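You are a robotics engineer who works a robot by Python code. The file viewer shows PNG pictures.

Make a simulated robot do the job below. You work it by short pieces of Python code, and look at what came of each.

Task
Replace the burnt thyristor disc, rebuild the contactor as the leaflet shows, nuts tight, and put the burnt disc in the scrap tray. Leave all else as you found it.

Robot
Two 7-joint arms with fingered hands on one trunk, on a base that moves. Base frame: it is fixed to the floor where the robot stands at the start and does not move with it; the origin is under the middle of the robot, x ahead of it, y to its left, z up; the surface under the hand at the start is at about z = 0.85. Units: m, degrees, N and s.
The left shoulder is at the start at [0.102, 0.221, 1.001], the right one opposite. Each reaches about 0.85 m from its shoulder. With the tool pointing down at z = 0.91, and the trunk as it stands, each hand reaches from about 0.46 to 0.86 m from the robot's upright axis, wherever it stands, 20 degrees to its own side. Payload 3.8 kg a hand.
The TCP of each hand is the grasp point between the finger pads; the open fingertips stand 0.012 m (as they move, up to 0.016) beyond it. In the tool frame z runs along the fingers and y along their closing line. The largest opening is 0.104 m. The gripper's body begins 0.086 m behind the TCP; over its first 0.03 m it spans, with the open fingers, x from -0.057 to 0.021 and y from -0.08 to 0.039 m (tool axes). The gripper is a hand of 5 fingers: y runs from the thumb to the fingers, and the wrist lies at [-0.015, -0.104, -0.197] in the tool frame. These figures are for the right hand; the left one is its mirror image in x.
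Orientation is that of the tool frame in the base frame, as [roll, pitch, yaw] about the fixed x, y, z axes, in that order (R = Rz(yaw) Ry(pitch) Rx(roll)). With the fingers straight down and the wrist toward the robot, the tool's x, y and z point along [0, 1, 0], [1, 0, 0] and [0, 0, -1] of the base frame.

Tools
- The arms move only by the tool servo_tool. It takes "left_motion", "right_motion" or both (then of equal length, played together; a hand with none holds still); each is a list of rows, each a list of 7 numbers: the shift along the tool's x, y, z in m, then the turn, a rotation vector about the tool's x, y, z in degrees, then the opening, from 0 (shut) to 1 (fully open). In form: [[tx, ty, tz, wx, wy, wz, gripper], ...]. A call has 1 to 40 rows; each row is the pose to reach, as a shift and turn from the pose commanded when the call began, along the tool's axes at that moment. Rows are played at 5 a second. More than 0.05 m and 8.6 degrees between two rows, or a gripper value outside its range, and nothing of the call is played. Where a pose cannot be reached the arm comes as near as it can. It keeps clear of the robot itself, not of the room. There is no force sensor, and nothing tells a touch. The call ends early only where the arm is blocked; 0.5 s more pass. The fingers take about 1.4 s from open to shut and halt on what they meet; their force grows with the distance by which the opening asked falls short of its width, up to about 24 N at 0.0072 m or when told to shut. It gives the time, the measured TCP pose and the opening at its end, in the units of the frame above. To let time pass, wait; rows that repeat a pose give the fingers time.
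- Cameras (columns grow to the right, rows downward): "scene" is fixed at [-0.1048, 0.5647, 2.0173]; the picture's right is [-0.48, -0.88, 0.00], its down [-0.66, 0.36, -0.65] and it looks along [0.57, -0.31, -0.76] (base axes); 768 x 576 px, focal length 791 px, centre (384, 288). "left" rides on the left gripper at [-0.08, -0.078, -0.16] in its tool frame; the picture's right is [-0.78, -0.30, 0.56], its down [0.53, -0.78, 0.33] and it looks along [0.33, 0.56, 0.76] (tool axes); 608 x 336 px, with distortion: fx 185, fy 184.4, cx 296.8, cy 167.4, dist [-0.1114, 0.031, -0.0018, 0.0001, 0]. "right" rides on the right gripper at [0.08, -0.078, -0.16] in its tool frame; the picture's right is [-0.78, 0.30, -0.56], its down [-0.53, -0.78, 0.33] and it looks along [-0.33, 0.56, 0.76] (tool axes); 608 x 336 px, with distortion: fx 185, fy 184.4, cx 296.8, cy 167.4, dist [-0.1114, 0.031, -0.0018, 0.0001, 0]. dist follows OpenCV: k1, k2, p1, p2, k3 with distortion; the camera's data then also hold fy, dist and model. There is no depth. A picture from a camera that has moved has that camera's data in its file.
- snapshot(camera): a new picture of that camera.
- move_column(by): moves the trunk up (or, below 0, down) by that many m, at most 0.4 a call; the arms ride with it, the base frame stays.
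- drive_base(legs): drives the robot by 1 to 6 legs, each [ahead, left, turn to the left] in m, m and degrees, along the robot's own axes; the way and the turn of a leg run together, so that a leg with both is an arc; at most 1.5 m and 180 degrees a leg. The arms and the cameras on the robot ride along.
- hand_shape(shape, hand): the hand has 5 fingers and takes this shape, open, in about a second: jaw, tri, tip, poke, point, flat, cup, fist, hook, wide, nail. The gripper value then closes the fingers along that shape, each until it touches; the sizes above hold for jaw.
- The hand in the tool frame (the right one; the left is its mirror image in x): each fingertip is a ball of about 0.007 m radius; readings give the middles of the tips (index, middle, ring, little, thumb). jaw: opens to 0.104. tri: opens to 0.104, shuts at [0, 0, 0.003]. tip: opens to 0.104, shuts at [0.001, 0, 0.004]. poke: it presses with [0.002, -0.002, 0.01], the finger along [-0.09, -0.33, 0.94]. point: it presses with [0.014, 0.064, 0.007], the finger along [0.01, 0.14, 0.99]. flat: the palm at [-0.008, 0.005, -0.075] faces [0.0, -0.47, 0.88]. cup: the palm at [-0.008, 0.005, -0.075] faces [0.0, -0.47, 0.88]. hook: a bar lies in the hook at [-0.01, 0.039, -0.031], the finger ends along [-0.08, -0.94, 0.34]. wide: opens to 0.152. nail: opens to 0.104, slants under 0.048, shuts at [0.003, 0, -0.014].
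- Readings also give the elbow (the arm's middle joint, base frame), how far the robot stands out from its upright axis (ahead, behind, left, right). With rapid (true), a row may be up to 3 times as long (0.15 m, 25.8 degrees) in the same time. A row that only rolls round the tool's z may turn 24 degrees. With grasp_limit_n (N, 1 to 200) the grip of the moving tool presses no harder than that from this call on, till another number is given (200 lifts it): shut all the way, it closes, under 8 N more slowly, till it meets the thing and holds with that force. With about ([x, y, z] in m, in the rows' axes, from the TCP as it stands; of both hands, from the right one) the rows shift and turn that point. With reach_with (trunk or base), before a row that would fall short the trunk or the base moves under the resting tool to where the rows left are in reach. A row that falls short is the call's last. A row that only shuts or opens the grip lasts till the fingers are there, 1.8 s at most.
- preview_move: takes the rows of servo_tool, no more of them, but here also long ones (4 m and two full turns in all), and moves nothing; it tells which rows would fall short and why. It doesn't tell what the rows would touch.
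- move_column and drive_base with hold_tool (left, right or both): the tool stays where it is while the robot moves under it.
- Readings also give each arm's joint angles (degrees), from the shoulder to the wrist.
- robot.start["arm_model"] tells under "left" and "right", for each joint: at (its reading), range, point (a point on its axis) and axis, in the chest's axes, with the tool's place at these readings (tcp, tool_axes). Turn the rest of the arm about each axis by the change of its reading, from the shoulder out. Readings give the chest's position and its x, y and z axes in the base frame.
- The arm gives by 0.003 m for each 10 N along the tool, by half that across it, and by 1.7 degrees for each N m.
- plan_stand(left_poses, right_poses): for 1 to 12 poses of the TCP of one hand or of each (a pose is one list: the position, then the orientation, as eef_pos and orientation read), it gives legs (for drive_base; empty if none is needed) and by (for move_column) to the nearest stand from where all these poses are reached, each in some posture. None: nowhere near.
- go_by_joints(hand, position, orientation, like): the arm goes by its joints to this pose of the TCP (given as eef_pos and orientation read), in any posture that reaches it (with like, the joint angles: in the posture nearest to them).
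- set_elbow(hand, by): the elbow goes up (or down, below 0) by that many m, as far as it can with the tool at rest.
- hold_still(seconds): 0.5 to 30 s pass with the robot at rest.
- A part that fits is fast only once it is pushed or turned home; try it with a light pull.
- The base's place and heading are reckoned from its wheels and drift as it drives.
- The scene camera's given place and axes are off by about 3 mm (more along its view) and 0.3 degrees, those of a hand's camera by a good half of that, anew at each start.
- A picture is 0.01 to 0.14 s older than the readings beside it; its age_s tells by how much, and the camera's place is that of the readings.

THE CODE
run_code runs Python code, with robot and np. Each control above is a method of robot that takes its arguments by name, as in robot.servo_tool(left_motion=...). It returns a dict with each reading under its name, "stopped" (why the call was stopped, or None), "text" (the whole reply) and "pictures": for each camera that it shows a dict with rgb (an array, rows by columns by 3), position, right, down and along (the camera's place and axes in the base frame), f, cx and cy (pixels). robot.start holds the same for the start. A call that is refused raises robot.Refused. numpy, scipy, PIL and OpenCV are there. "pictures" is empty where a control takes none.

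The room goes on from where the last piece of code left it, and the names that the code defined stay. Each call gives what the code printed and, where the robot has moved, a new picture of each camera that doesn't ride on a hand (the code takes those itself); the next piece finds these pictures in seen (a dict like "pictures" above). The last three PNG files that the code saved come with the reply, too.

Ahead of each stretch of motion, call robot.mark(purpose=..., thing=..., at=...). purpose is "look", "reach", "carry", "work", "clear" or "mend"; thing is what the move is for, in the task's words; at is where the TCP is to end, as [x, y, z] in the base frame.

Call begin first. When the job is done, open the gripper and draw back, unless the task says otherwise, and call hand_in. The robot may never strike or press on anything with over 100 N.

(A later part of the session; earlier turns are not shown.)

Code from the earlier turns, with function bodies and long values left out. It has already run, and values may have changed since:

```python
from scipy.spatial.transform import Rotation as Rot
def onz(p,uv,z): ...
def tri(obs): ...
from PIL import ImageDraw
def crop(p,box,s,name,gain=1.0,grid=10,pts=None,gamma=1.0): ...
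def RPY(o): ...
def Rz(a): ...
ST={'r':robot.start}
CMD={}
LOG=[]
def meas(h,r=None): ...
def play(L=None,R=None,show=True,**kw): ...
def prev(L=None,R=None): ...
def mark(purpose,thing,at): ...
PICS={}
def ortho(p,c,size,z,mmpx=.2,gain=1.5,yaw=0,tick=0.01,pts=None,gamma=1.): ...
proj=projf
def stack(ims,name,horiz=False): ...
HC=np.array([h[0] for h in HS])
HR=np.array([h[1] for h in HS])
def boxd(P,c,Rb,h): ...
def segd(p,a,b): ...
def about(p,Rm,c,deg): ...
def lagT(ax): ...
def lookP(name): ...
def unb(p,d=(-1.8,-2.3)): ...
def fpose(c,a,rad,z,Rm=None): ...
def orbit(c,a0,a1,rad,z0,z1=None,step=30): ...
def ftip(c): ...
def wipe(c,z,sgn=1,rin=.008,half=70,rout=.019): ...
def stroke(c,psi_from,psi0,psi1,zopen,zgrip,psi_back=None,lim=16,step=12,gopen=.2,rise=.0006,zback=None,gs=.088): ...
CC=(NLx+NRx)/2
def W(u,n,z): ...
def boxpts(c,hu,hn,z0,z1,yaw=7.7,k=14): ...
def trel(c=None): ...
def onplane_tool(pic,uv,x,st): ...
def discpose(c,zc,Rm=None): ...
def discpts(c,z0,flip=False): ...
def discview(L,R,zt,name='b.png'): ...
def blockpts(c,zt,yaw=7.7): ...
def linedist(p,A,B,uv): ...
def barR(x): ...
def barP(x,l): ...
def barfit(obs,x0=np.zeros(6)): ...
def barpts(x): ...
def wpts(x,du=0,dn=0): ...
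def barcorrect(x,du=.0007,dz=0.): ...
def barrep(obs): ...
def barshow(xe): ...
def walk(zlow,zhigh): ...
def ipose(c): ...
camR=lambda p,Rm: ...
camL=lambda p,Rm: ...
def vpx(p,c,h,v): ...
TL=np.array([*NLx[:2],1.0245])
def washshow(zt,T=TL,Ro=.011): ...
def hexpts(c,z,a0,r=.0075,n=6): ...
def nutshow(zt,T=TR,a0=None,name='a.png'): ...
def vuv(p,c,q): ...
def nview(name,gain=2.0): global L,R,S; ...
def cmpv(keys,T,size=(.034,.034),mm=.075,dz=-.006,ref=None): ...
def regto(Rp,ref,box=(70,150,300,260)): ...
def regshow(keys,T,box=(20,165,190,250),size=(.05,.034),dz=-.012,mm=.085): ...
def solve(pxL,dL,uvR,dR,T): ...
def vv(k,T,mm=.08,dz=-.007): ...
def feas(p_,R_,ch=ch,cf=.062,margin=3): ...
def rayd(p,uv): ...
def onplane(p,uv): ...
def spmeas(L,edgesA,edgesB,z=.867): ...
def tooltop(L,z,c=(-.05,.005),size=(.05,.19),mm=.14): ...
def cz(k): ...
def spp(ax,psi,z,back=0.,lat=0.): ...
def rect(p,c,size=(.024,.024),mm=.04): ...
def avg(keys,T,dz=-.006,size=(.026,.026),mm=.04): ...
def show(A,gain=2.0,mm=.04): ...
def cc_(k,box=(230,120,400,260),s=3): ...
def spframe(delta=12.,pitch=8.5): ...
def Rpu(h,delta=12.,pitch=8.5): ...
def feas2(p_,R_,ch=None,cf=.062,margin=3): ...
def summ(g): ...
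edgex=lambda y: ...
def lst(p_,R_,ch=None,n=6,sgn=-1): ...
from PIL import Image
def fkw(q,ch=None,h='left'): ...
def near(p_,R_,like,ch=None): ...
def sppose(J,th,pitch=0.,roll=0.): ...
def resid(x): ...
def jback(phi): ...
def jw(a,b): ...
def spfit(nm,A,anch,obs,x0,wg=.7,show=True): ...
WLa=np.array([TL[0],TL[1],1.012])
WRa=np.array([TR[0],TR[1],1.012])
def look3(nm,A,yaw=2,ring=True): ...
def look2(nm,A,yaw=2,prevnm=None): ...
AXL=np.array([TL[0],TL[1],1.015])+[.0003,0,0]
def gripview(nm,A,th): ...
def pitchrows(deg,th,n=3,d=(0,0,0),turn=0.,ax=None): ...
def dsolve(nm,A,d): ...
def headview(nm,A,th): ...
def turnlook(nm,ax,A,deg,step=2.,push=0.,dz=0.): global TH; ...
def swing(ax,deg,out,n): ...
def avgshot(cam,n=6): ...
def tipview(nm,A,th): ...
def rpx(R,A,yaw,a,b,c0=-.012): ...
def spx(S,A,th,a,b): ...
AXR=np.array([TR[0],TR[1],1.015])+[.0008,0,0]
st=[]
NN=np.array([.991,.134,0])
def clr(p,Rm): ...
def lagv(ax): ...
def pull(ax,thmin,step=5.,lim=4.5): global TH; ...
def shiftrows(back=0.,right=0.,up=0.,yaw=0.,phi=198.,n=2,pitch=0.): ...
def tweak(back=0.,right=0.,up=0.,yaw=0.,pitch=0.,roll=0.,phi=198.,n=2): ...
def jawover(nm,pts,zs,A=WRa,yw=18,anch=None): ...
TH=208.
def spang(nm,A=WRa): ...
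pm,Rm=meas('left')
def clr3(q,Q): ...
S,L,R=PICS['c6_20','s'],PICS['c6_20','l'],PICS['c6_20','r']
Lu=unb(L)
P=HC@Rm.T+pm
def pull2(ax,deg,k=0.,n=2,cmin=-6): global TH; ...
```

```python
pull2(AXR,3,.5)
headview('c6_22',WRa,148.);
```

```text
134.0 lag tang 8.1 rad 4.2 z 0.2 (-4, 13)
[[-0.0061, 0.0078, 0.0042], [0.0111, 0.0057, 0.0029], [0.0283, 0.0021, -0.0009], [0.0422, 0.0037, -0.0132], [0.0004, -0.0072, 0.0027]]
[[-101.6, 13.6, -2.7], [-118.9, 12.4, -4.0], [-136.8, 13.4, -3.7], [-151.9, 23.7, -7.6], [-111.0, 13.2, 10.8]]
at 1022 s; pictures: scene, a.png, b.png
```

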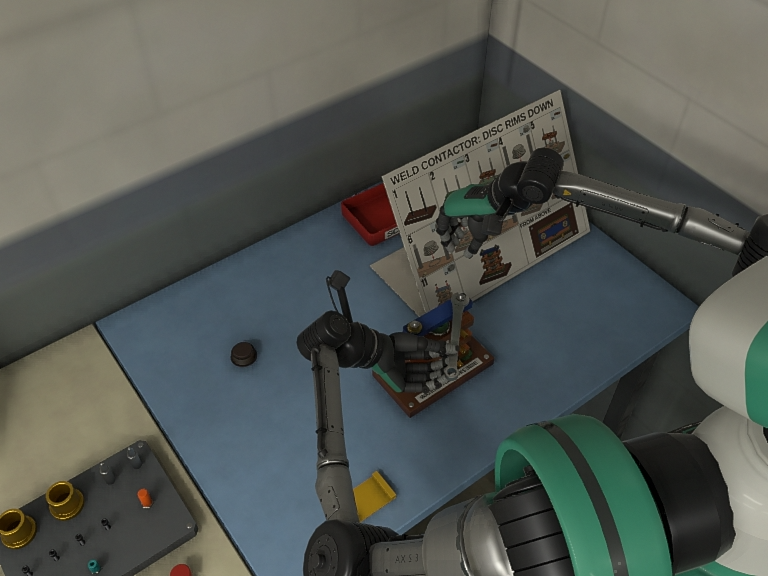

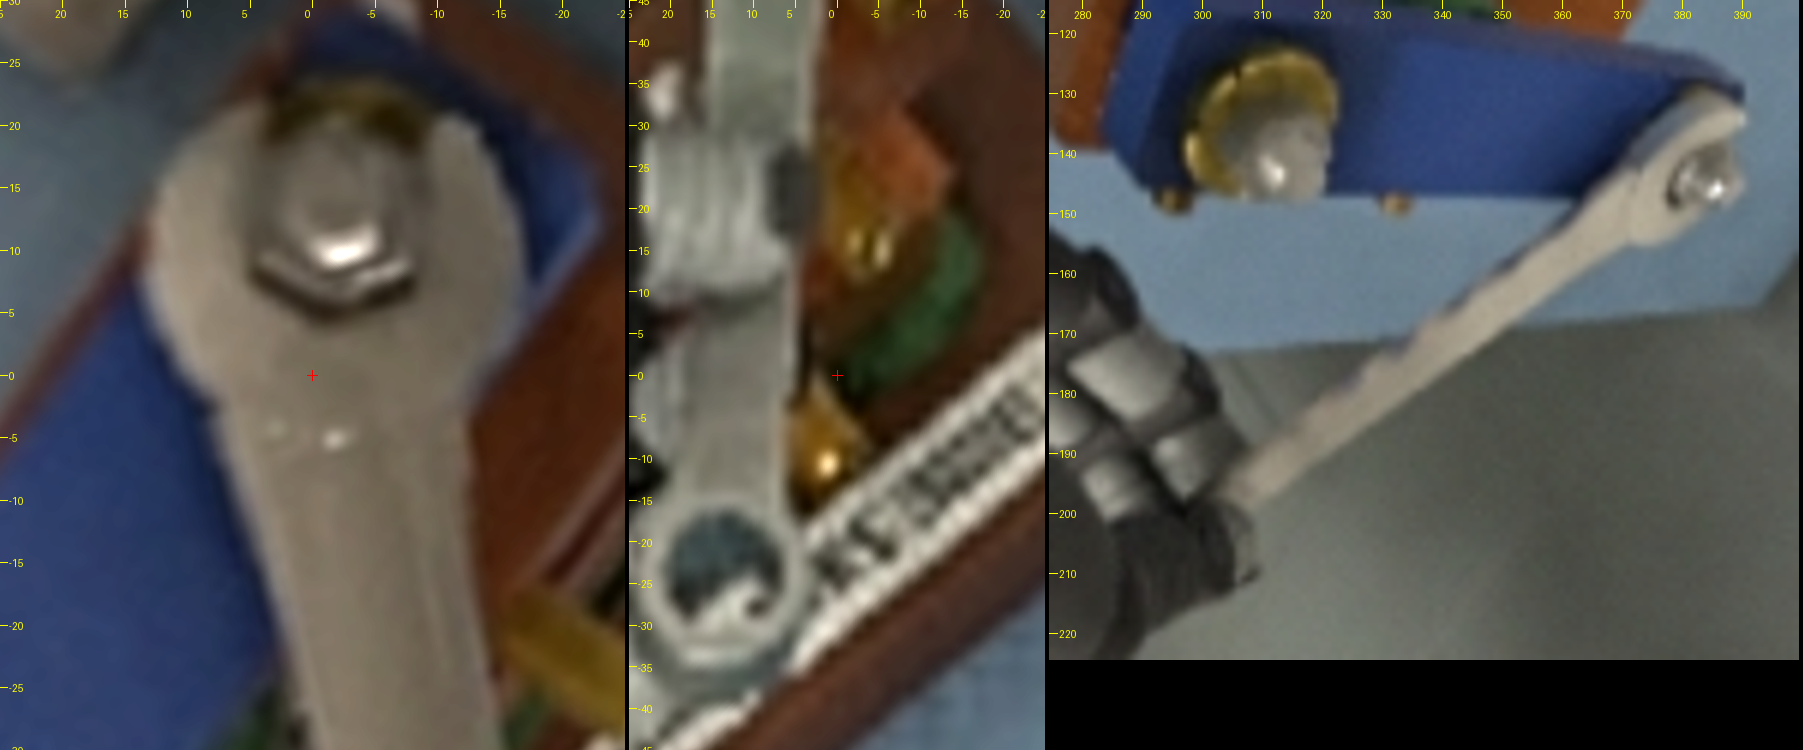

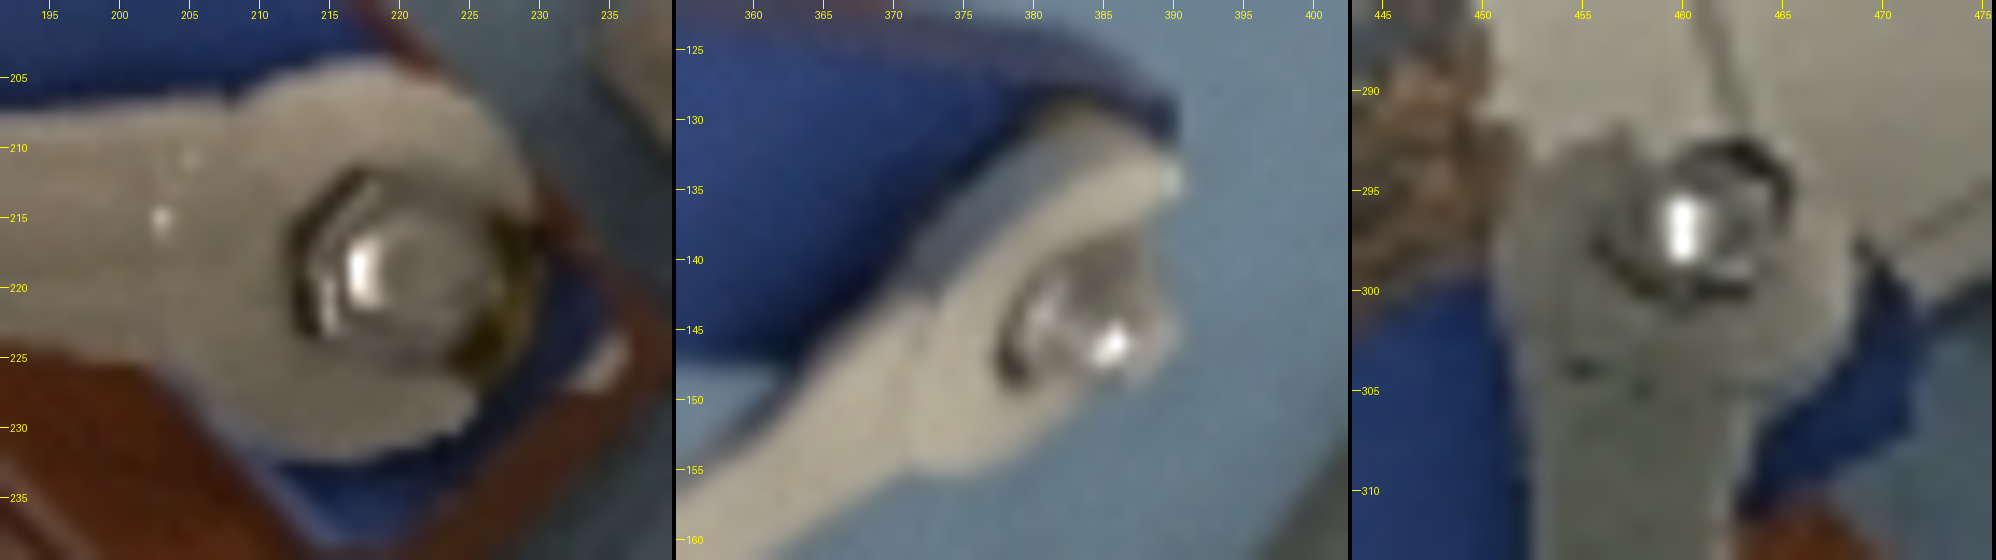

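```python
print(ST['r']['left_joint angles'], robot.start['arm_model']['left'].keys() if isinstance(robot.start['arm_model']['left'],dict) else '')
out=[]
for i,r in enumerate(LOG):
    if 'left_eef_pos' not in r: continue
    p_=np.array(r['left_eef_pos']); 
    if abs(p_[2]-1.016)<.012 and r['time_s']>800:
        for nm_,ax in (('L',AXL),('R',AXR)):
            d=(p_-ax)[:2]
            if abs(np.linalg.norm(d)-.108)<.012: out.append('%d t%.0f %s a=%.1f r=%.1f yaw=%.1f'%(i,r['time_s'],nm_,np.degrees(np.arctan2(d[1],d[0]))%360,np.linalg.norm(d)*1e3,r['left_orientation'][2]%360))
print('\n'.join(out[-150:]))
```

```text
[19.6, 34.4, -16.7, 84.4, 88.8, -86.9, 84.0] dict_keys(['at', 'range', 'point', 'axis', 'slides', 'tcp', 'tool_axes'])
363 t801 R a=98.0 r=98.6 yaw=110.0
365 t809 R a=97.3 r=97.7 yaw=110.0
367 t816 R a=97.2 r=99.7 yaw=110.1
369 t823 R a=97.5 r=100.6 yaw=110.3
371 t831 L a=280.2 r=98.3 yaw=353.9
418 t920 L a=196.3 r=114.3 yaw=215.7
419 t921 L a=190.4 r=115.2 yaw=210.0
420 t923 L a=181.5 r=114.8 yaw=200.6
421 t924 L a=174.1 r=114.6 yaw=192.7
422 t925 L a=167.9 r=115.1 yaw=186.6
423 t926 L a=160.0 r=113.8 yaw=177.6
424 t927 L a=153.9 r=115.5 yaw=171.6
425 t928 L a=159.0 r=113.0 yaw=169.9
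426 t929 L a=163.4 r=114.0 yaw=171.2
427 t931 L a=163.1 r=112.1 yaw=171.4
428 t932 L a=161.5 r=112.8 yaw=170.3
429 t933 L a=161.9 r=111.4 yaw=170.1
430 t934 L a=162.3 r=112.7 yaw=170.9
431 t935 L a=161.2 r=111.5 yaw=171.0
432 t936 L a=161.0 r=111.1 yaw=170.8
433 t937 L a=161.0 r=112.1 yaw=170.6
434 t938 L a=159.8 r=115.3 yaw=171.8
435 t939 L a=160.9 r=111.6 yaw=171.6
436 t941 L a=152.4 r=111.6 yaw=162.8
437 t942 L a=143.7 r=111.6 yaw=153.0
438 t943 L a=137.7 r=112.2 yaw=147.0
439 t944 L a=129.1 r=112.8 yaw=138.8
440 t945 L a=119.0 r=113.6 yaw=129.1
448 t958 L a=182.3 r=110.9 yaw=193.0
449 t959 L a=181.8 r=119.1 yaw=193.0
455 t965 L a=183.5 r=117.8 yaw=192.9
456 t966 L a=184.6 r=110.6 yaw=192.9
457 t968 L a=178.2 r=112.2 yaw=184.7
458 t969 L a=177.2 r=109.4 yaw=181.9
459 t969 L a=176.3 r=109.1 yaw=180.5
464 t979 R a=190.9 r=117.1 yaw=201.8
465 t980 R a=192.0 r=108.7 yaw=201.7
466 t981 R a=183.5 r=107.4 yaw=192.0
467 t982 R a=178.0 r=108.8 yaw=187.1
468 t983 R a=173.4 r=107.0 yaw=182.0
469 t983 L a=218.1 r=118.1 yaw=177.1
469 t983 R a=168.0 r=108.8 yaw=177.1
470 t984 L a=216.0 r=112.6 yaw=171.9
470 t984 R a=164.4 r=108.6 yaw=171.9
471 t985 L a=212.4 r=104.8 yaw=167.0
471 t985 R a=159.0 r=109.3 yaw=167.0
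472 t986 L a=211.0 r=100.3 yaw=164.2
472 t986 R a=156.2 r=108.7 yaw=164.2
473 t986 R a=152.9 r=107.6 yaw=160.6
474 t987 R a=150.7 r=107.5 yaw=158.1
475 t988 R a=149.0 r=108.2 yaw=155.8
476 t989 L a=200.2 r=97.1 yaw=160.5
492 t1005 R a=213.5 r=113.8 yaw=216.4
493 t1006 R a=213.7 r=110.6 yaw=215.6
494 t1008 R a=209.7 r=109.4 yaw=210.5
495 t1008 R a=204.8 r=110.1 yaw=205.7
496 t1009 R a=199.3 r=108.6 yaw=200.6
497 t1010 R a=194.3 r=109.2 yaw=195.4
498 t1011 R a=190.5 r=110.7 yaw=190.5
499 t1012 R a=184.8 r=111.0 yaw=185.2
500 t1013 R a=180.7 r=109.9 yaw=180.5
501 t1014 R a=175.0 r=109.9 yaw=175.2
502 t1014 R a=170.9 r=108.6 yaw=170.7
503 t1015 L a=217.3 r=117.0 yaw=165.4
503 t1015 R a=167.0 r=109.4 yaw=165.4
504 t1016 L a=215.7 r=110.8 yaw=162.4
504 t1016 R a=163.5 r=108.0 yaw=162.4
505 t1017 L a=213.0 r=106.3 yaw=162.2
505 t1017 R a=159.9 r=109.3 yaw=162.2
506 t1018 L a=211.2 r=103.2 yaw=161.9
506 t1018 R a=157.6 r=110.1 yaw=161.9
507 t1018 L a=209.3 r=97.4 yaw=162.0
507 t1018 R a=154.1 r=109.4 yaw=162.0
508 t1019 R a=149.8 r=109.2 yaw=162.0
509 t1020 R a=146.5 r=110.1 yaw=159.9
510 t1021 R a=142.9 r=109.3 yaw=158.0
511 t1022 R a=139.7 r=111.5 yaw=156.3
at 1022 s; pictures: none, as the robot has not moved
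```

```python
S,L,R=PICS['c6_22','s'],PICS['c6_22','l'],PICS['c6_22','r']
pm,Rm=meas('left'); P=HC@Rm.T+pm
print(robot.start['arm_model']['left']['range'])
stack([ortho(R,np.array([.525,.13,0]),(.12,.12),.985,mmpx=.15,gain=2.2,tick=.01),crop(L,(200,40,420,240),4,None,gain=1.6,grid=20)],'a.png',True)
```

```text
[[-66.0, 170.0], [-23.0, 147.0], [-147.0, 147.0], [2.0, 144.0], [-164.0, 164.0], [-115.0, 115.0], [-172.0, 172.0]]
at 1022 s; pictures: a.png
```

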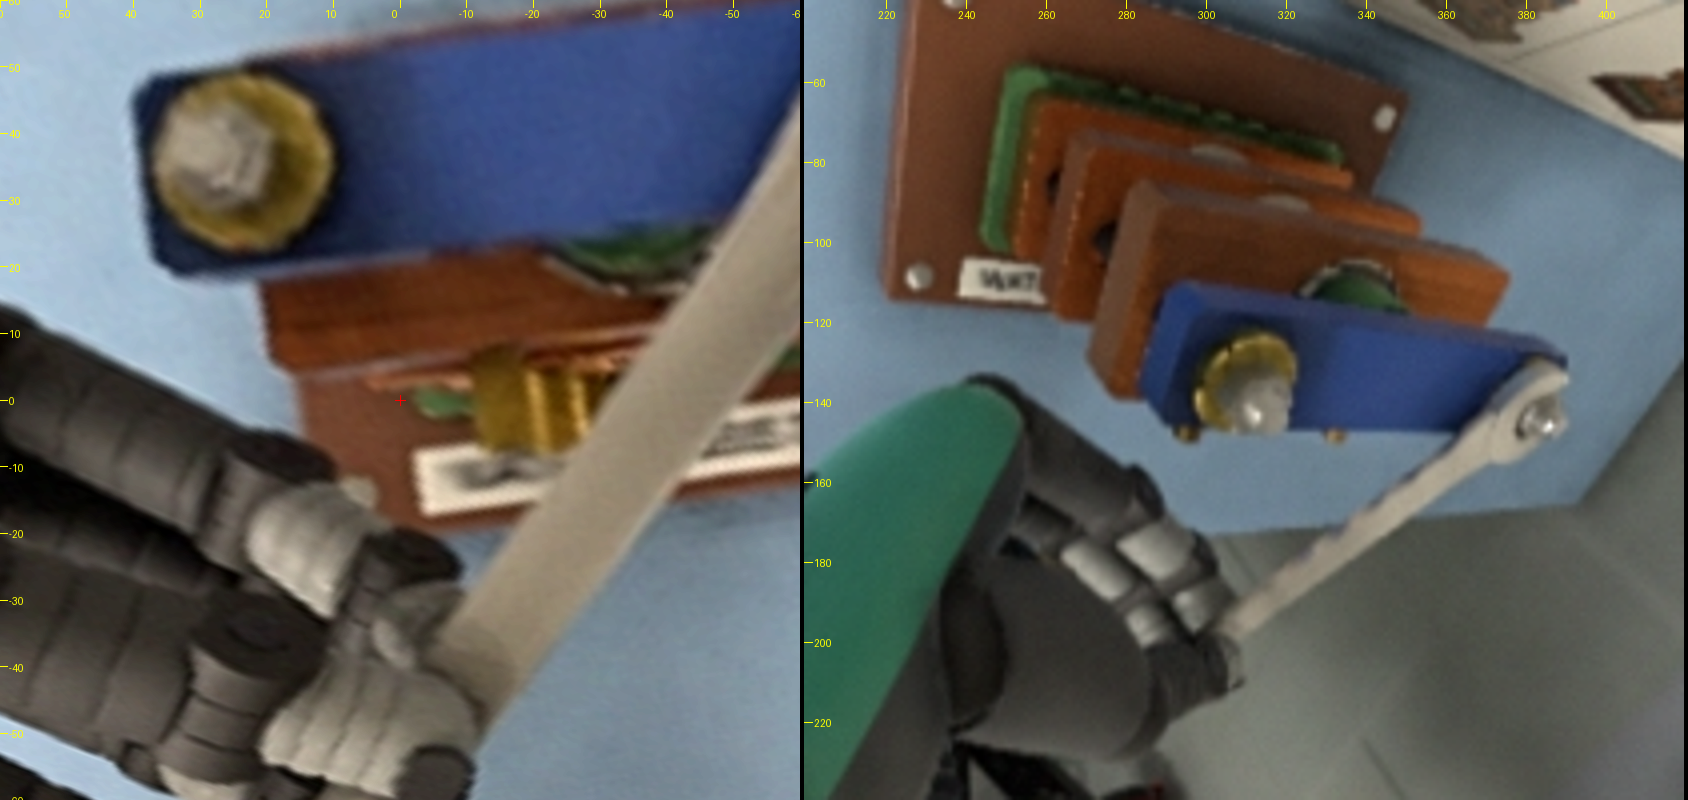

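```python
pull2(AXR,4,.25,cmin=-12)
S,L,R=headview('c6_23',WRa,140.)
ortho(R,np.array([.525,.13,0]),(.12,.12),.985,mmpx=.15,gain=2.2,tick=.01).save('c.png')
```

```text
130.0 lag tang 10.0 rad 3.0 z 0.3 (-6, 13)
[[-0.0061, 0.0078, 0.0042], [0.0111, 0.0057, 0.0029], [0.0283, 0.0021, -0.0009], [0.0422, 0.0037, -0.0132], [0.0004, -0.0072, 0.0027]]
[[-101.4, 4.9, -2.6], [-118.4, 1.5, -3.9], [-136.3, 0.4, -3.6], [-152.5, 8.8, -7.4], [-110.6, 3.4, 10.9]]
at 1022 s; pictures: scene, a.png, b.png, c.png
```

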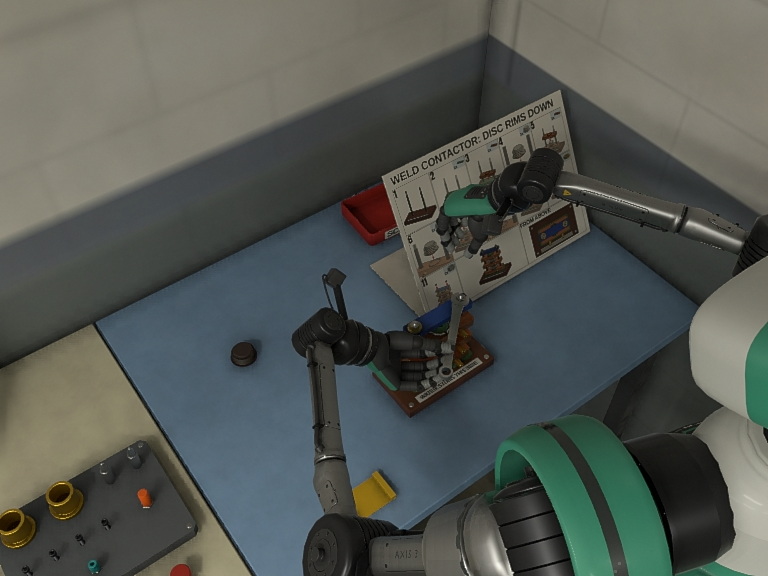

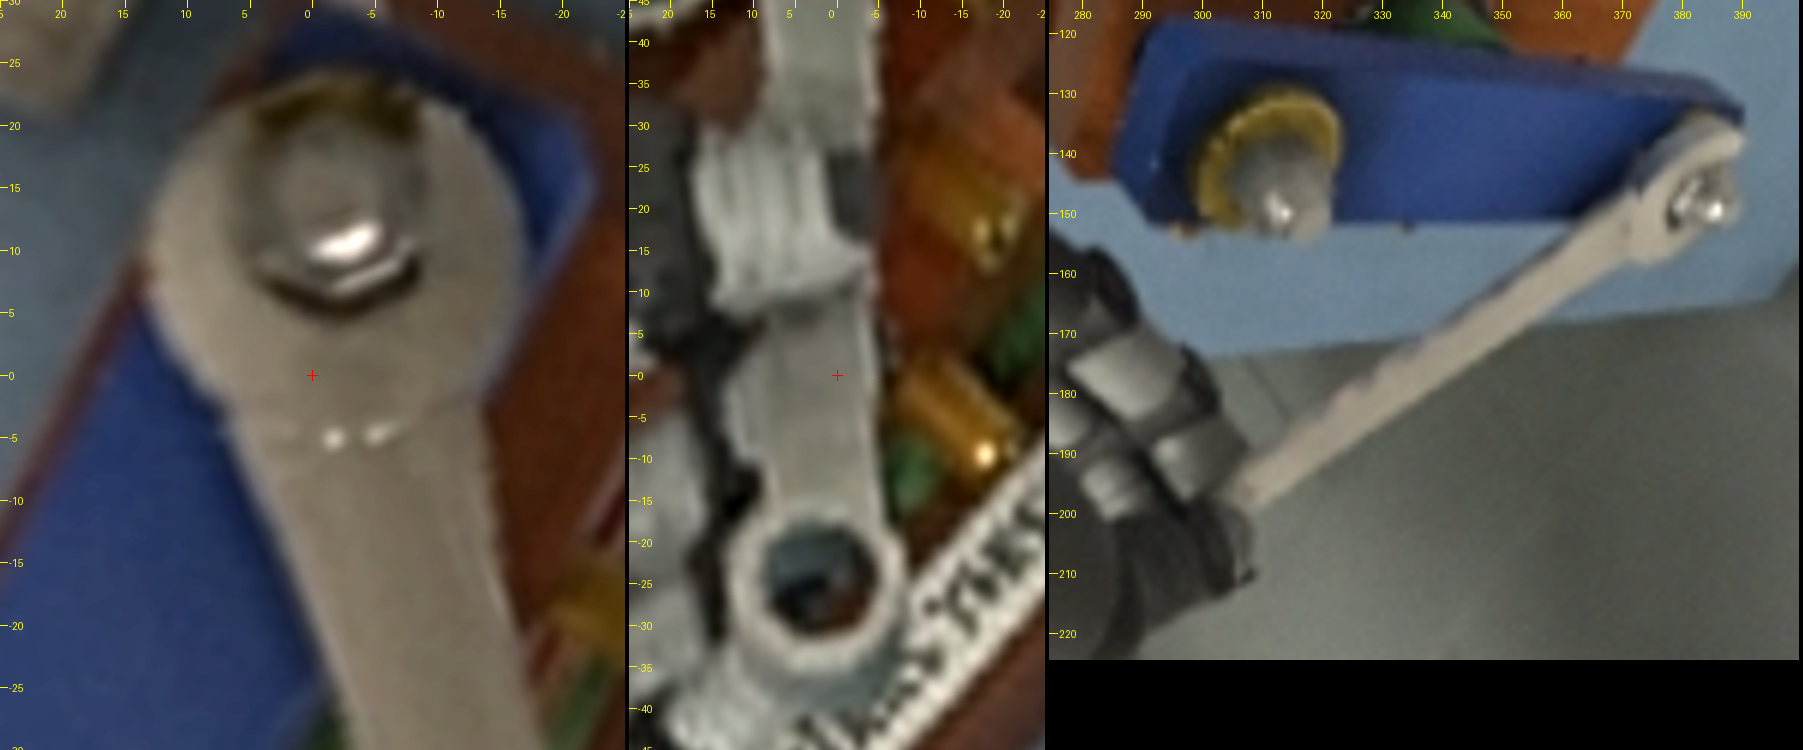

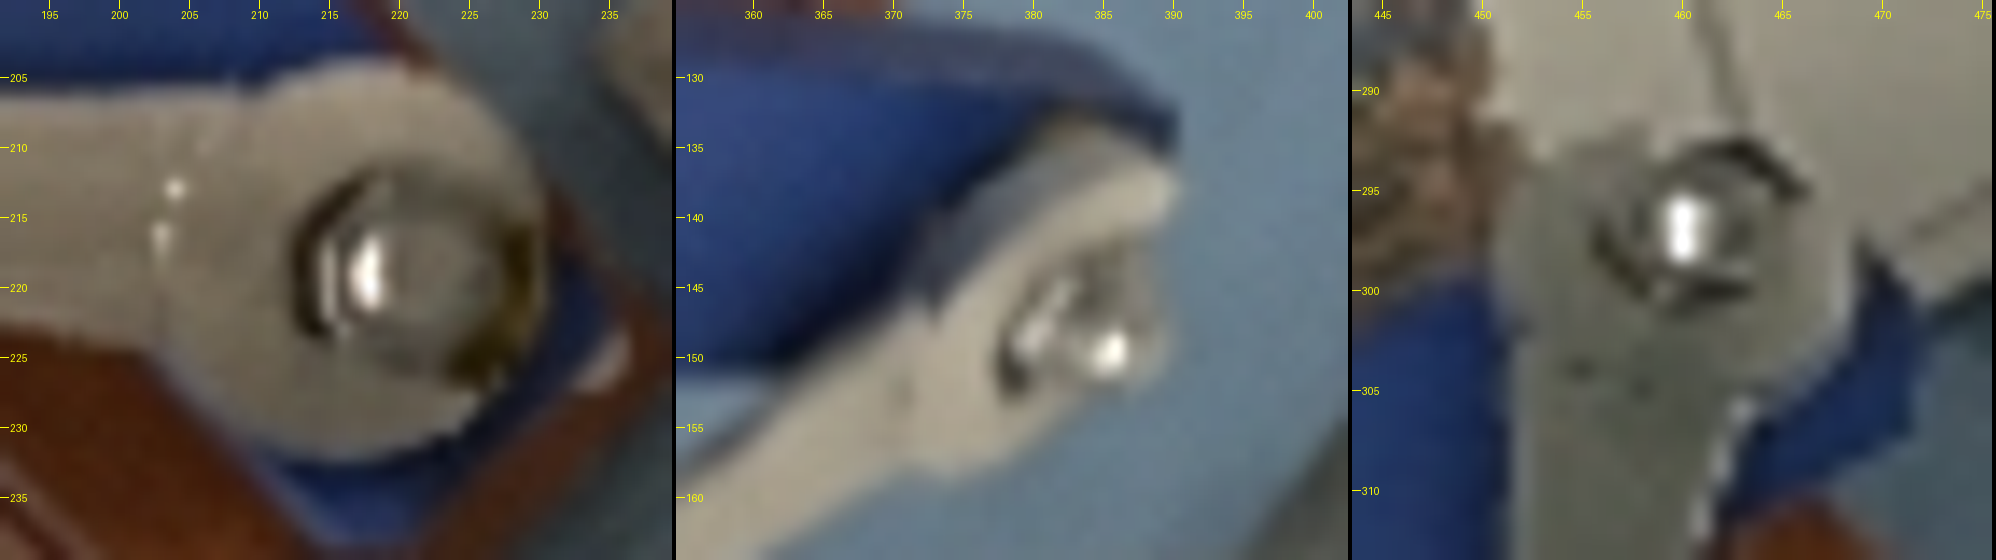

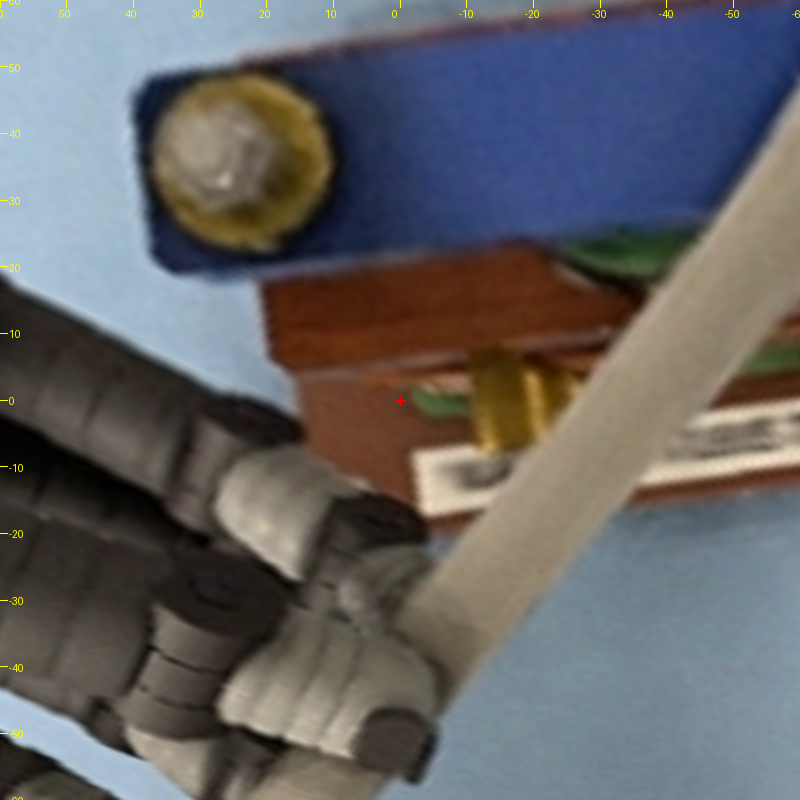

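```python
print([k[0] for k in PICS if k[1]=='r'][-100:])
for i in list(range(434,461))+list(range(493,len(LOG))):
    r=LOG[i]
    print(i,'t%.1f'%r['time_s'],np.round(r['left_eef_pos'],4),r['left_orientation'],np.round(r['left_joint angles']).astype(int).tolist(),'R',np.round(r['right_eef_pos'],4),'chest',[np.round(r[k],4).tolist() for k in r if 'chest' in k and 'pos' in k])
print(LOG[-1].keys())
```

```text
17', 'c5_18', 'c5_19', 'c5_20', 'c5_21', 'c5_22', 'c5_23', 'c5_24', 'c5_25', 'c5_26', 'c5_27', 'c5_28', 'c5_29', 'c5_30', 'c5_31', 'c5_32', 'c5_33', 'c5_34', 'c5_35', 'c5_36', 'c5_37', 'c5_38', 'c5_39', 'c5_40', 'c5_41', 'c5_42', 'c5_43', 'c5_44', 'c5_45', 'c5_46', 'c5_47', 'c5_48', 'c5_49', 'c5_50', 'c5_51', 'c5_52', 'c5_53', 'c5_54', 'c5_55', 'c5_56', 'c5_57', 'c5_58', 'c5_59', 'c5_60', 'c5_61', 'c5_62', 'c5_63', 'c5_64', 'c5_65', 'c5_66', 'c5_67', 'c6_0', 'c6_1', 'c6_2', 'c6_3', 'c6_4', 'c6_5', 'c6_6', 'c6_7', 'c6_8', 'c6_9', 'c6_10', 'c6_11', 'c6_12', 'c6_13', 'c6_14', 'c6_15', 'c6_16', 'c6_17', 'c6_18', 'c6_19', 'c6_20', 'c6_21', 'c6_22', 'c6_23']
434 t938.4 [0.4485 0.1859 1.0139] [-87.5, 7.5, 171.8] [-5, 39, 0, 100, 94, -80, 91] R [0.626  0.0256 1.0699] chest [[-0.001, 0.0828, 1.3413]]
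435 t939.3 [0.4512 0.1826 1.0137] [-87.5, 7.6, 171.6] [-4, 39, 0, 99, 94, -80, 92] R [0.6259 0.0257 1.07  ] chest [[-0.0011, 0.0828, 1.3413]]
436 t940.6 [0.4578 0.1979 1.0138] [-87.2, 7.2, 162.8] [5, 40, -4, 89, 96, -89, 84] R [0.6258 0.0255 1.07  ] chest [[-0.0013, 0.0826, 1.3413]]
437 t941.9 [0.4668 0.2122 1.0135] [-87.2, 7.3, 153.0] [16, 40, -10, 77, 97, -99, 75] R [0.6257 0.0257 1.0701] chest [[-0.0013, 0.0827, 1.3413]]
438 t942.7 [0.4737 0.2216 1.0148] [-87.0, 7.2, 147.0] [24, 39, -14, 69, 95, -105, 69] R [0.6269 0.0233 1.0707] chest [[-0.0017, 0.0833, 1.3415]]
439 t944.0 [0.4855 0.2336 1.0146] [-87.2, 7.1, 138.8] [36, 38, -26, 55, 96, -110, 59] R [0.6265 0.0242 1.0702] chest [[-0.0005, 0.083, 1.3418]]
440 t945.3 [0.5016 0.2454 1.0141] [-87.3, 7.3, 129.1] [54, 32, -43, 29, 94, -115, 41] R [0.6264 0.0243 1.0705] chest [[-0.0007, 0.083, 1.3415]]
441 t947.1 [0.4947 0.2558 1.0136] [-86.9, 8.9, 131.7] [48, 37, -39, 39, 98, -113, 45] R [0.6268 0.0241 1.0697] chest [[-0.0, 0.0827, 1.3415]]
442 t950.0 [0.4291 0.1436 1.0125] [-87.0, 9.3, -166.4] [-15, 67, -19, 120, 95, -26, 116] R [0.6267 0.0242 1.0698] chest [[-0.0009, 0.084, 1.3414]]
443 t951.0 [0.4306 0.1402 1.0149] [-86.5, 10.7, -165.8] [-16, 67, -20, 121, 93, -24, 116] R [0.6267 0.0241 1.0697] chest [[-0.0008, 0.084, 1.3414]]
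444 t952.3 [0.4272 0.1405 1.015 ] [-86.0, 14.4, -165.7] [-17, 67, -20, 122, 91, -21, 114] R [0.6266 0.0241 1.0698] chest [[-0.0009, 0.084, 1.3414]]
445 t953.7 [0.4288 0.141  1.0144] [-94.9, 18.1, -168.3] [-15, 68, -20, 126, 66, -27, 137] R [0.6267 0.0241 1.0697] chest [[-0.0008, 0.084, 1.3414]]
446 t955.0 [0.4314 0.1413 1.015 ] [-95.4, 13.2, -168.5] [-11, 69, -22, 124, 74, -30, 135] R [0.6274 0.0242 1.0695] chest [[-0.0016, 0.0824, 1.3415]]
447 t956.1 [0.4324 0.1449 1.014 ] [-95.5, 13.4, -167.0] [-12, 70, -21, 125, 71, -29, 138] R [0.6276 0.0242 1.0696] chest [[-0.0015, 0.0825, 1.3415]]
448 t957.8 [0.4459 0.1416 1.0157] [-95.5, 13.2, -167.0] [-8, 67, -22, 123, 72, -32, 136] R [0.6274 0.024  1.0698] chest [[-0.0014, 0.0824, 1.3415]]
449 t958.9 [0.4377 0.1423 1.0151] [-95.4, 13.3, -167.0] [-11, 68, -22, 124, 71, -30, 138] R [0.6271 0.0242 1.0698] chest [[-0.002, 0.0824, 1.3415]]
450 t959.9 [0.4338 0.1403 1.0136] [-93.2, 9.9, -166.3] [-11, 68, -22, 123, 79, -30, 134] R [0.6274 0.0241 1.0697] chest [[-0.0016, 0.0824, 1.3415]]
451 t960.7 [0.4357 0.1402 1.0142] [-93.1, 9.8, -166.4] [-10, 67, -22, 123, 79, -30, 133] R [0.6256 0.0244 1.0698] chest [[-0.0026, 0.0831, 1.342]]
452 t961.8 [0.4354 0.1379 1.0118] [-93.2, 9.9, -166.5] [-10, 67, -23, 122, 78, -30, 134] R [0.6257 0.0244 1.0698] chest [[-0.0025, 0.083, 1.342]]
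453 t963.3 [0.4354 0.133  1.0141] [-93.0, 9.7, -164.1] [-10, 66, -22, 124, 72, -30, 140] R [0.6256 0.0242 1.0698] chest [[-0.0027, 0.0829, 1.342]]
454 t964.1 [0.4352 0.1348 1.0142] [-93.0, 9.9, -163.9] [-11, 66, -22, 124, 71, -30, 141] R [0.6264 0.0252 1.0707] chest [[-0.0013, 0.0831, 1.3425]]
455 t965.4 [0.4391 0.139  1.0158] [-93.1, 9.8, -167.1] [-9, 67, -22, 122, 80, -31, 132] R [0.6269 0.0253 1.0704] chest [[-0.0009, 0.0833, 1.3419]]
456 t966.5 [0.4465 0.1373 1.0146] [-93.1, 9.8, -167.1] [-7, 66, -23, 121, 81, -33, 131] R [0.6263 0.0252 1.0707] chest [[-0.0012, 0.0837, 1.341]]
457 t967.7 [0.4446 0.1496 1.0141] [-93.2, 9.4, -175.3] [-5, 65, -21, 115, 96, -40, 112] R [0.6261 0.0233 1.0695] chest [[-0.0017, 0.0811, 1.3425]]
458 t968.6 [0.4474 0.1515 1.0165] [-92.7, 9.8, -178.1] [-4, 64, -21, 113, 100, -44, 106] R [0.6274 0.0218 1.069 ] chest [[-0.0003, 0.0805, 1.3417]]
459 t969.4 [0.4478 0.1532 1.0165] [-92.9, 9.4, -179.5] [-4, 64, -21, 112, 101, -46, 105] R [0.6273 0.0217 1.069 ] chest [[-0.0005, 0.0801, 1.3417]]
460 t971.2 [0.4313 0.1504 1.0159] [-92.6, 12.5, -171.2] [-11, 70, -22, 121, 91, -29, 118] R [0.6261 0.0251 1.069 ] chest [[-0.0007, 0.0832, 1.3416]]
493 t1006.4 [ 0.4782 -0.0107  1.0153] [-92.0, 13.1, -144.4] [-7, 7, -23, 118, 10, -56, 155] R [0.6276 0.0233 1.0691] chest [[-0.001, 0.0825, 1.3412]]
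494 t1007.5 [ 0.4752 -0.0036  1.0164] [-91.8, 11.6, -149.5] [-6, 11, -22, 118, 21, -56, 150] R [0.6274 0.0226 1.0694] chest [[-0.0014, 0.082, 1.3412]]
495 t1008.4 [0.4703 0.0044 1.0152] [-91.7, 11.5, -154.3] [-6, 15, -20, 118, 29, -57, 145] R [0.6275 0.023  1.0693] chest [[-0.0013, 0.0821, 1.3412]]
496 t1009.2 [0.4677 0.0147 1.015 ] [-91.8, 11.4, -159.4] [-5, 20, -19, 118, 38, -57, 140] R [0.6279 0.0229 1.0691] chest [[-0.0014, 0.0832, 1.3415]]
497 t1010.0 [0.4644 0.0236 1.0167] [-92.0, 11.7, -164.6] [-3, 23, -18, 117, 46, -58, 134] R [0.6272 0.0231 1.0695] chest [[-0.0024, 0.0821, 1.3408]]
498 t1010.9 [0.4614 0.0304 1.0175] [-92.1, 11.6, -169.5] [-2, 27, -18, 115, 54, -59, 129] R [0.6273 0.0231 1.0689] chest [[-0.0021, 0.0819, 1.3403]]
499 t1011.8 [0.4596 0.0413 1.0154] [-92.0, 11.7, -174.8] [0, 29, -17, 113, 62, -61, 122] R [0.6272 0.0232 1.0695] chest [[-0.0025, 0.0823, 1.3404]]
500 t1012.7 [0.4603 0.0493 1.0159] [-92.0, 11.5, -179.5] [2, 31, -16, 110, 68, -64, 115] R [0.6272 0.023  1.0695] chest [[-0.0024, 0.082, 1.3404]]
501 t1013.5 [0.4607 0.0602 1.0157] [-91.9, 11.2, 175.2] [5, 32, -16, 106, 75, -68, 109] R [0.6274 0.0228 1.0694] chest [[-0.0021, 0.0817, 1.3404]]
502 t1014.4 [0.463  0.0678 1.0156] [-91.9, 11.2, 170.7] [8, 33, -16, 103, 79, -72, 104] R [0.6272 0.0225 1.0695] chest [[-0.002, 0.0824, 1.3407]]
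503 t1015.3 [0.4636 0.0753 1.0165] [-92.0, 11.4, 165.4] [11, 33, -17, 98, 82, -76, 98] R [0.6267 0.0247 1.0704] chest [[-0.0021, 0.0821, 1.3407]]
504 t1016.1 [0.4667 0.0814 1.0176] [-91.9, 11.4, 162.4] [13, 33, -17, 95, 84, -79, 94] R [0.6267 0.0246 1.0704] chest [[-0.0021, 0.082, 1.3407]]
505 t1016.7 [0.4675 0.0882 1.0173] [-91.9, 11.4, 162.2] [13, 34, -16, 95, 85, -79, 93] R [0.6267 0.0242 1.0704] chest [[-0.0016, 0.0806, 1.3411]]
506 t1017.6 [0.4684 0.0927 1.0155] [-91.9, 11.4, 161.9] [13, 34, -16, 94, 85, -80, 93] R [0.6263 0.0245 1.0706] chest [[-0.0023, 0.0818, 1.3408]]
507 t1018.3 [0.4718 0.0984 1.0179] [-91.9, 11.4, 162.0] [13, 34, -16, 94, 86, -80, 92] R [0.6265 0.0244 1.0706] chest [[-0.002, 0.0818, 1.3408]]
508 t1019.2 [0.4758 0.1056 1.0152] [-91.9, 11.3, 162.0] [14, 35, -15, 92, 87, -81, 91] R [0.6266 0.0243 1.0705] chest [[-0.0019, 0.0817, 1.3408]]
509 t1020.1 [0.4784 0.1115 1.0163] [-91.8, 11.5, 159.9] [16, 35, -16, 90, 88, -83, 88] R [0.6243 0.0252 1.071 ] chest [[-0.0025, 0.0826, 1.34]]
510 t1020.8 [0.483  0.1166 1.0164] [-92.3, 11.2, 158.0] [18, 35, -16, 87, 88, -85, 87] R [0.6241 0.0252 1.0711] chest [[-0.0027, 0.0826, 1.34]]
511 t1021.5 [0.4851 0.1227 1.0159] [-92.1, 11.4, 156.3] [20, 34, -17, 84, 89, -87, 84] R [0.6241 0.0253 1.0711] chest [[-0.0027, 0.0827, 1.34]]
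512 t1022.5 [0.4897 0.1263 1.016 ] [-92.0, 11.3, 155.3] [21, 34, -17, 82, 89, -88, 82] R [0.6238 0.0255 1.0713] chest [[-0.0043, 0.0821, 1.3411]]
dict_keys(['stopped', 'text', 'time_s', 'left_eef_pos', 'left_orientation', 'left_gripper_width', 'left_shape', 'left_fingertips', 'left_joint angles', 'left_elbow', 'right_eef_pos', 'right_orientation', 'right_gripper_width', 'right_shape', 'right_fingertips', 'right_joint angles', 'right_elbow', "left joints allow a turn about the tool's z of", 'trunk travel left (down, up)', 'robot x, y, heading', 'stands out', 'chest position', 'chest axes'])
at 1022 s; pictures: none, as the robot has not moved
```

```python
def logidx(nm):
    c=PICS[nm,'l']['position']; best=[]
    for i,r in enumerate(LOG[380:]):
        p_,R_=np.array(r['left_eef_pos']),RPY(r['left_orientation']); best.append(np.linalg.norm(p_+R_@[-.08,-.078,-.16]-c))
    return 380+int(np.argmin(best)),round(min(best)*1e3,1)
print([(k[0],logidx(k[0])[0]) for k in PICS if k[1]=='l' and k[0].startswith('c5_')])
for i in range(464,478):
    r=LOG[i]
    print(i,'t%.1f'%r['time_s'],np.round(r['left_eef_pos'],4),r['left_orientation'],'R',np.round(r['right_eef_pos'],4),'chest',r['chest position'])
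for i in range(416,434):
    r=LOG[i]
    print(i,'t%.1f'%r['time_s'],np.round(r['left_eef_pos'],4),r['left_orientation'],'R',np.round(r['right_eef_pos'],4),'chest',r['chest position'])
```

```text
[('c5_0', 405), ('c5_1', 405), ('c5_2', 407), ('c5_3', 410), ('c5_4', 411), ('c5_5', 412), ('c5_6', 413), ('c5_7', 413), ('c5_8', 414), ('c5_9', 415), ('c5_10', 416), ('c5_11', 417), ('c5_12', 418), ('c5_13', 419), ('c5_14', 420), ('c5_15', 421), ('c5_16', 422), ('c5_17', 423), ('c5_18', 424), ('c5_19', 425), ('c5_20', 426), ('c5_21', 427), ('c5_22', 429), ('c5_23', 429), ('c5_24', 430), ('c5_25', 431), ('c5_26', 433), ('c5_27', 433), ('c5_28', 434), ('c5_29', 436), ('c5_30', 437), ('c5_31', 438), ('c5_32', 439), ('c5_33', 440), ('c5_34', 441), ('c5_35', 442), ('c5_36', 443), ('c5_37', 444), ('c5_38', 445), ('c5_39', 446), ('c5_40', 447), ('c5_41', 448), ('c5_42', 446), ('c5_43', 450), ('c5_44', 451), ('c5_45', 452), ('c5_46', 453), ('c5_47', 454), ('c5_48', 455), ('c5_49', 457), ('c5_50', 458), ('c5_51', 459), ('c5_52', 460), ('c5_53', 461), ('c5_54', 462), ('c5_55', 463), ('c5_56', 464), ('c5_57', 465), ('c5_58', 466), ('c5_59', 469), ('c5_60', 471), ('c5_61', 473), ('c5_62', 475), ('c5_63', 476), ('c5_64', 477), ('c5_65', 478), ('c5_66', 479), ('c5_67', 482)]
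464 t978.6 [0.4552 0.0285 1.0191] [-88.3, 10.6, -158.2] R [0.6256 0.0232 1.0699] chest [-0.0028, 0.0831, 1.3403]
465 t980.0 [0.4639 0.028  1.0156] [-88.1, 11.7, -158.3] R [0.6276 0.023  1.0693] chest [-0.0017, 0.0817, 1.3396]
466 t981.1 [0.463  0.0441 1.016 ] [-88.3, 11.6, -168.0] R [0.6279 0.023  1.0691] chest [-0.0013, 0.0818, 1.3396]
467 t981.9 [0.4615 0.0545 1.0157] [-88.0, 11.4, -172.9] R [0.6279 0.023  1.0691] chest [-0.0012, 0.0818, 1.3396]
468 t982.6 [0.4639 0.0629 1.017 ] [-88.2, 11.6, -178.0] R [0.6279 0.0228 1.0691] chest [-0.0013, 0.0815, 1.3396]
469 t983.3 [0.4638 0.0732 1.0152] [-88.3, 11.7, 177.1] R [0.6279 0.0226 1.0691] chest [-0.0012, 0.0814, 1.3396]
470 t984.0 [0.4656 0.0799 1.0156] [-88.2, 11.6, 171.9] R [0.6278 0.0227 1.0692] chest [-0.0014, 0.0814, 1.3396]
471 t984.8 [0.4682 0.0899 1.0166] [-88.2, 11.6, 167.0] R [0.6274 0.0227 1.0693] chest [-0.0018, 0.0813, 1.3396]
472 t985.6 [0.4707 0.0945 1.0168] [-88.3, 11.6, 164.2] R [0.6275 0.0228 1.0693] chest [-0.0018, 0.0815, 1.3396]
473 t986.4 [0.4744 0.0996 1.0169] [-88.3, 11.5, 160.6] R [0.6273 0.0226 1.0695] chest [-0.002, 0.0813, 1.3396]
474 t987.0 [0.4764 0.1032 1.0165] [-88.3, 11.5, 158.1] R [0.6275 0.0225 1.0693] chest [-0.0025, 0.0817, 1.3413]
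475 t987.7 [0.4774 0.1064 1.0169] [-88.3, 11.5, 155.8] R [0.6274 0.0225 1.0693] chest [-0.0026, 0.0817, 1.3413]
476 t989.2 [0.4656 0.1125 1.0154] [-88.2, 11.5, 160.5] R [0.6275 0.0234 1.0693] chest [-0.0018, 0.0823, 1.3409]
477 t991.3 [0.4466 0.0488 1.0156] [-88.1, 11.5, -167.7] R [0.6276 0.0231 1.0693] chest [-0.0015, 0.0837, 1.3414]
416 t918.2 [0.4311 0.1135 1.0149] [-93.4, 16.0, -144.3] R [0.6263 0.024  1.0701] chest [-0.0007, 0.0824, 1.3408]
417 t919.3 [0.4396 0.1123 1.0152] [-93.3, 15.9, -144.2] R [0.6263 0.0242 1.0699] chest [-0.0007, 0.0825, 1.3409]
418 t920.1 [0.447  0.114  1.0148] [-93.3, 16.0, -144.3] R [0.6262 0.024  1.0702] chest [-0.0008, 0.0823, 1.3409]
419 t921.3 [0.4434 0.1254 1.0141] [-93.0, 15.6, -150.0] R [0.6267 0.024  1.0698] chest [-0.0002, 0.0824, 1.3409]
420 t922.8 [0.4419 0.1431 1.0137] [-93.0, 16.1, -159.4] R [0.6263 0.0239 1.0701] chest [-0.0007, 0.0823, 1.3409]
421 t924.1 [0.4427 0.1578 1.0148] [-93.1, 15.9, -167.3] R [0.6259 0.024  1.0703] chest [-0.0026, 0.0831, 1.3412]
422 t925.1 [0.4442 0.1703 1.0156] [-93.2, 15.8, -173.4] R [0.6257 0.0238 1.0703] chest [-0.0028, 0.083, 1.3412]
423 t926.2 [0.4498 0.1851 1.0146] [-93.1, 15.6, 177.6] R [0.6248 0.0241 1.07  ] chest [-0.003, 0.0833, 1.3412]
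424 t927.1 [0.453  0.197  1.0146] [-93.1, 16.1, 171.6] R [0.6251 0.024  1.0698] chest [-0.0026, 0.0832, 1.3412]
425 t928.5 [0.4512 0.1865 1.0154] [-93.1, 16.0, 169.9] R [0.626  0.0256 1.0699] chest [-0.0014, 0.0824, 1.3409]
426 t929.4 [0.4474 0.1786 1.0144] [-93.1, 16.0, 171.2] R [0.626  0.0256 1.0699] chest [-0.0015, 0.0824, 1.3409]
427 t931.3 [0.4494 0.1787 1.0158] [-93.1, 15.9, 171.4] R [0.626  0.0255 1.0699] chest [-0.0014, 0.0824, 1.3409]
428 t932.5 [0.4497 0.1819 1.0159] [-93.9, 12.5, 170.3] R [0.6258 0.0256 1.07  ] chest [-0.0017, 0.0825, 1.3409]
429 t933.0 [0.4508 0.1808 1.015 ] [-93.9, 12.5, 170.1] R [0.6258 0.0256 1.07  ] chest [-0.0017, 0.0825, 1.3409]
430 t933.9 [0.4493 0.1804 1.0146] [-93.6, 12.5, 170.9] R [0.6256 0.0257 1.0702] chest [-0.0015, 0.0828, 1.3413]
431 t935.3 [0.4512 0.1821 1.0147] [-93.7, 12.5, 171.0] R [0.6258 0.0256 1.07  ] chest [-0.0012, 0.0827, 1.3413]
432 t936.4 [0.4517 0.1823 1.0143] [-94.1, 9.8, 170.8] R [0.6259 0.0255 1.07  ] chest [-0.0011, 0.0826, 1.3413]
433 t937.3 [0.4507 0.1825 1.0136] [-94.4, 9.1, 170.6] R [0.6259 0.0255 1.07  ] chest [-0.0011, 0.0827, 1.3413]
at 1022 s; pictures: none, as the robot has not moved
```

```python
ims=[]
for nm in ['c5_31','c5_32','c5_33','c5_34','c5_35','c5_47']:
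    im=ortho(PICS[nm,'r'],WLa,(.05,.05),1.018,mmpx=.08,gain=1.9,tick=.005); ImageDraw.Draw(im).text((30,30),nm,fill='white'); ims.append(im)
stack([stack(ims[:3],'a.png',True) or Image.open('a.png').copy(),stack(ims[3:],'a.png',True) or Image.open('a.png').copy()],'a.png',False)
ims=[]
for nm in ['c5_48','c5_49','c5_50','c5_51','c5_52','c6_10']:
    im=ortho(PICS[nm,'r'],WLa,(.05,.05),1.018,mmpx=.08,gain=1.9,tick=.005); ImageDraw.Draw(im).text((30,30),nm,fill='white'); ims.append(im)
stack([stack(ims[:3],'b.png',True) or Image.open('b.png').copy(),stack(ims[3:],'b.png',True) or Image.open('b.png').copy()],'b.png',False)
ims=[crop(PICS[nm,'s'],(330,270,520,440),3,None,gain=1.6) for nm in ['c5_49','c5_50','c5_51']]; stack(ims,'c.png',True)
```

```text
at 1022 s; pictures: a.png, b.png, c.png
```

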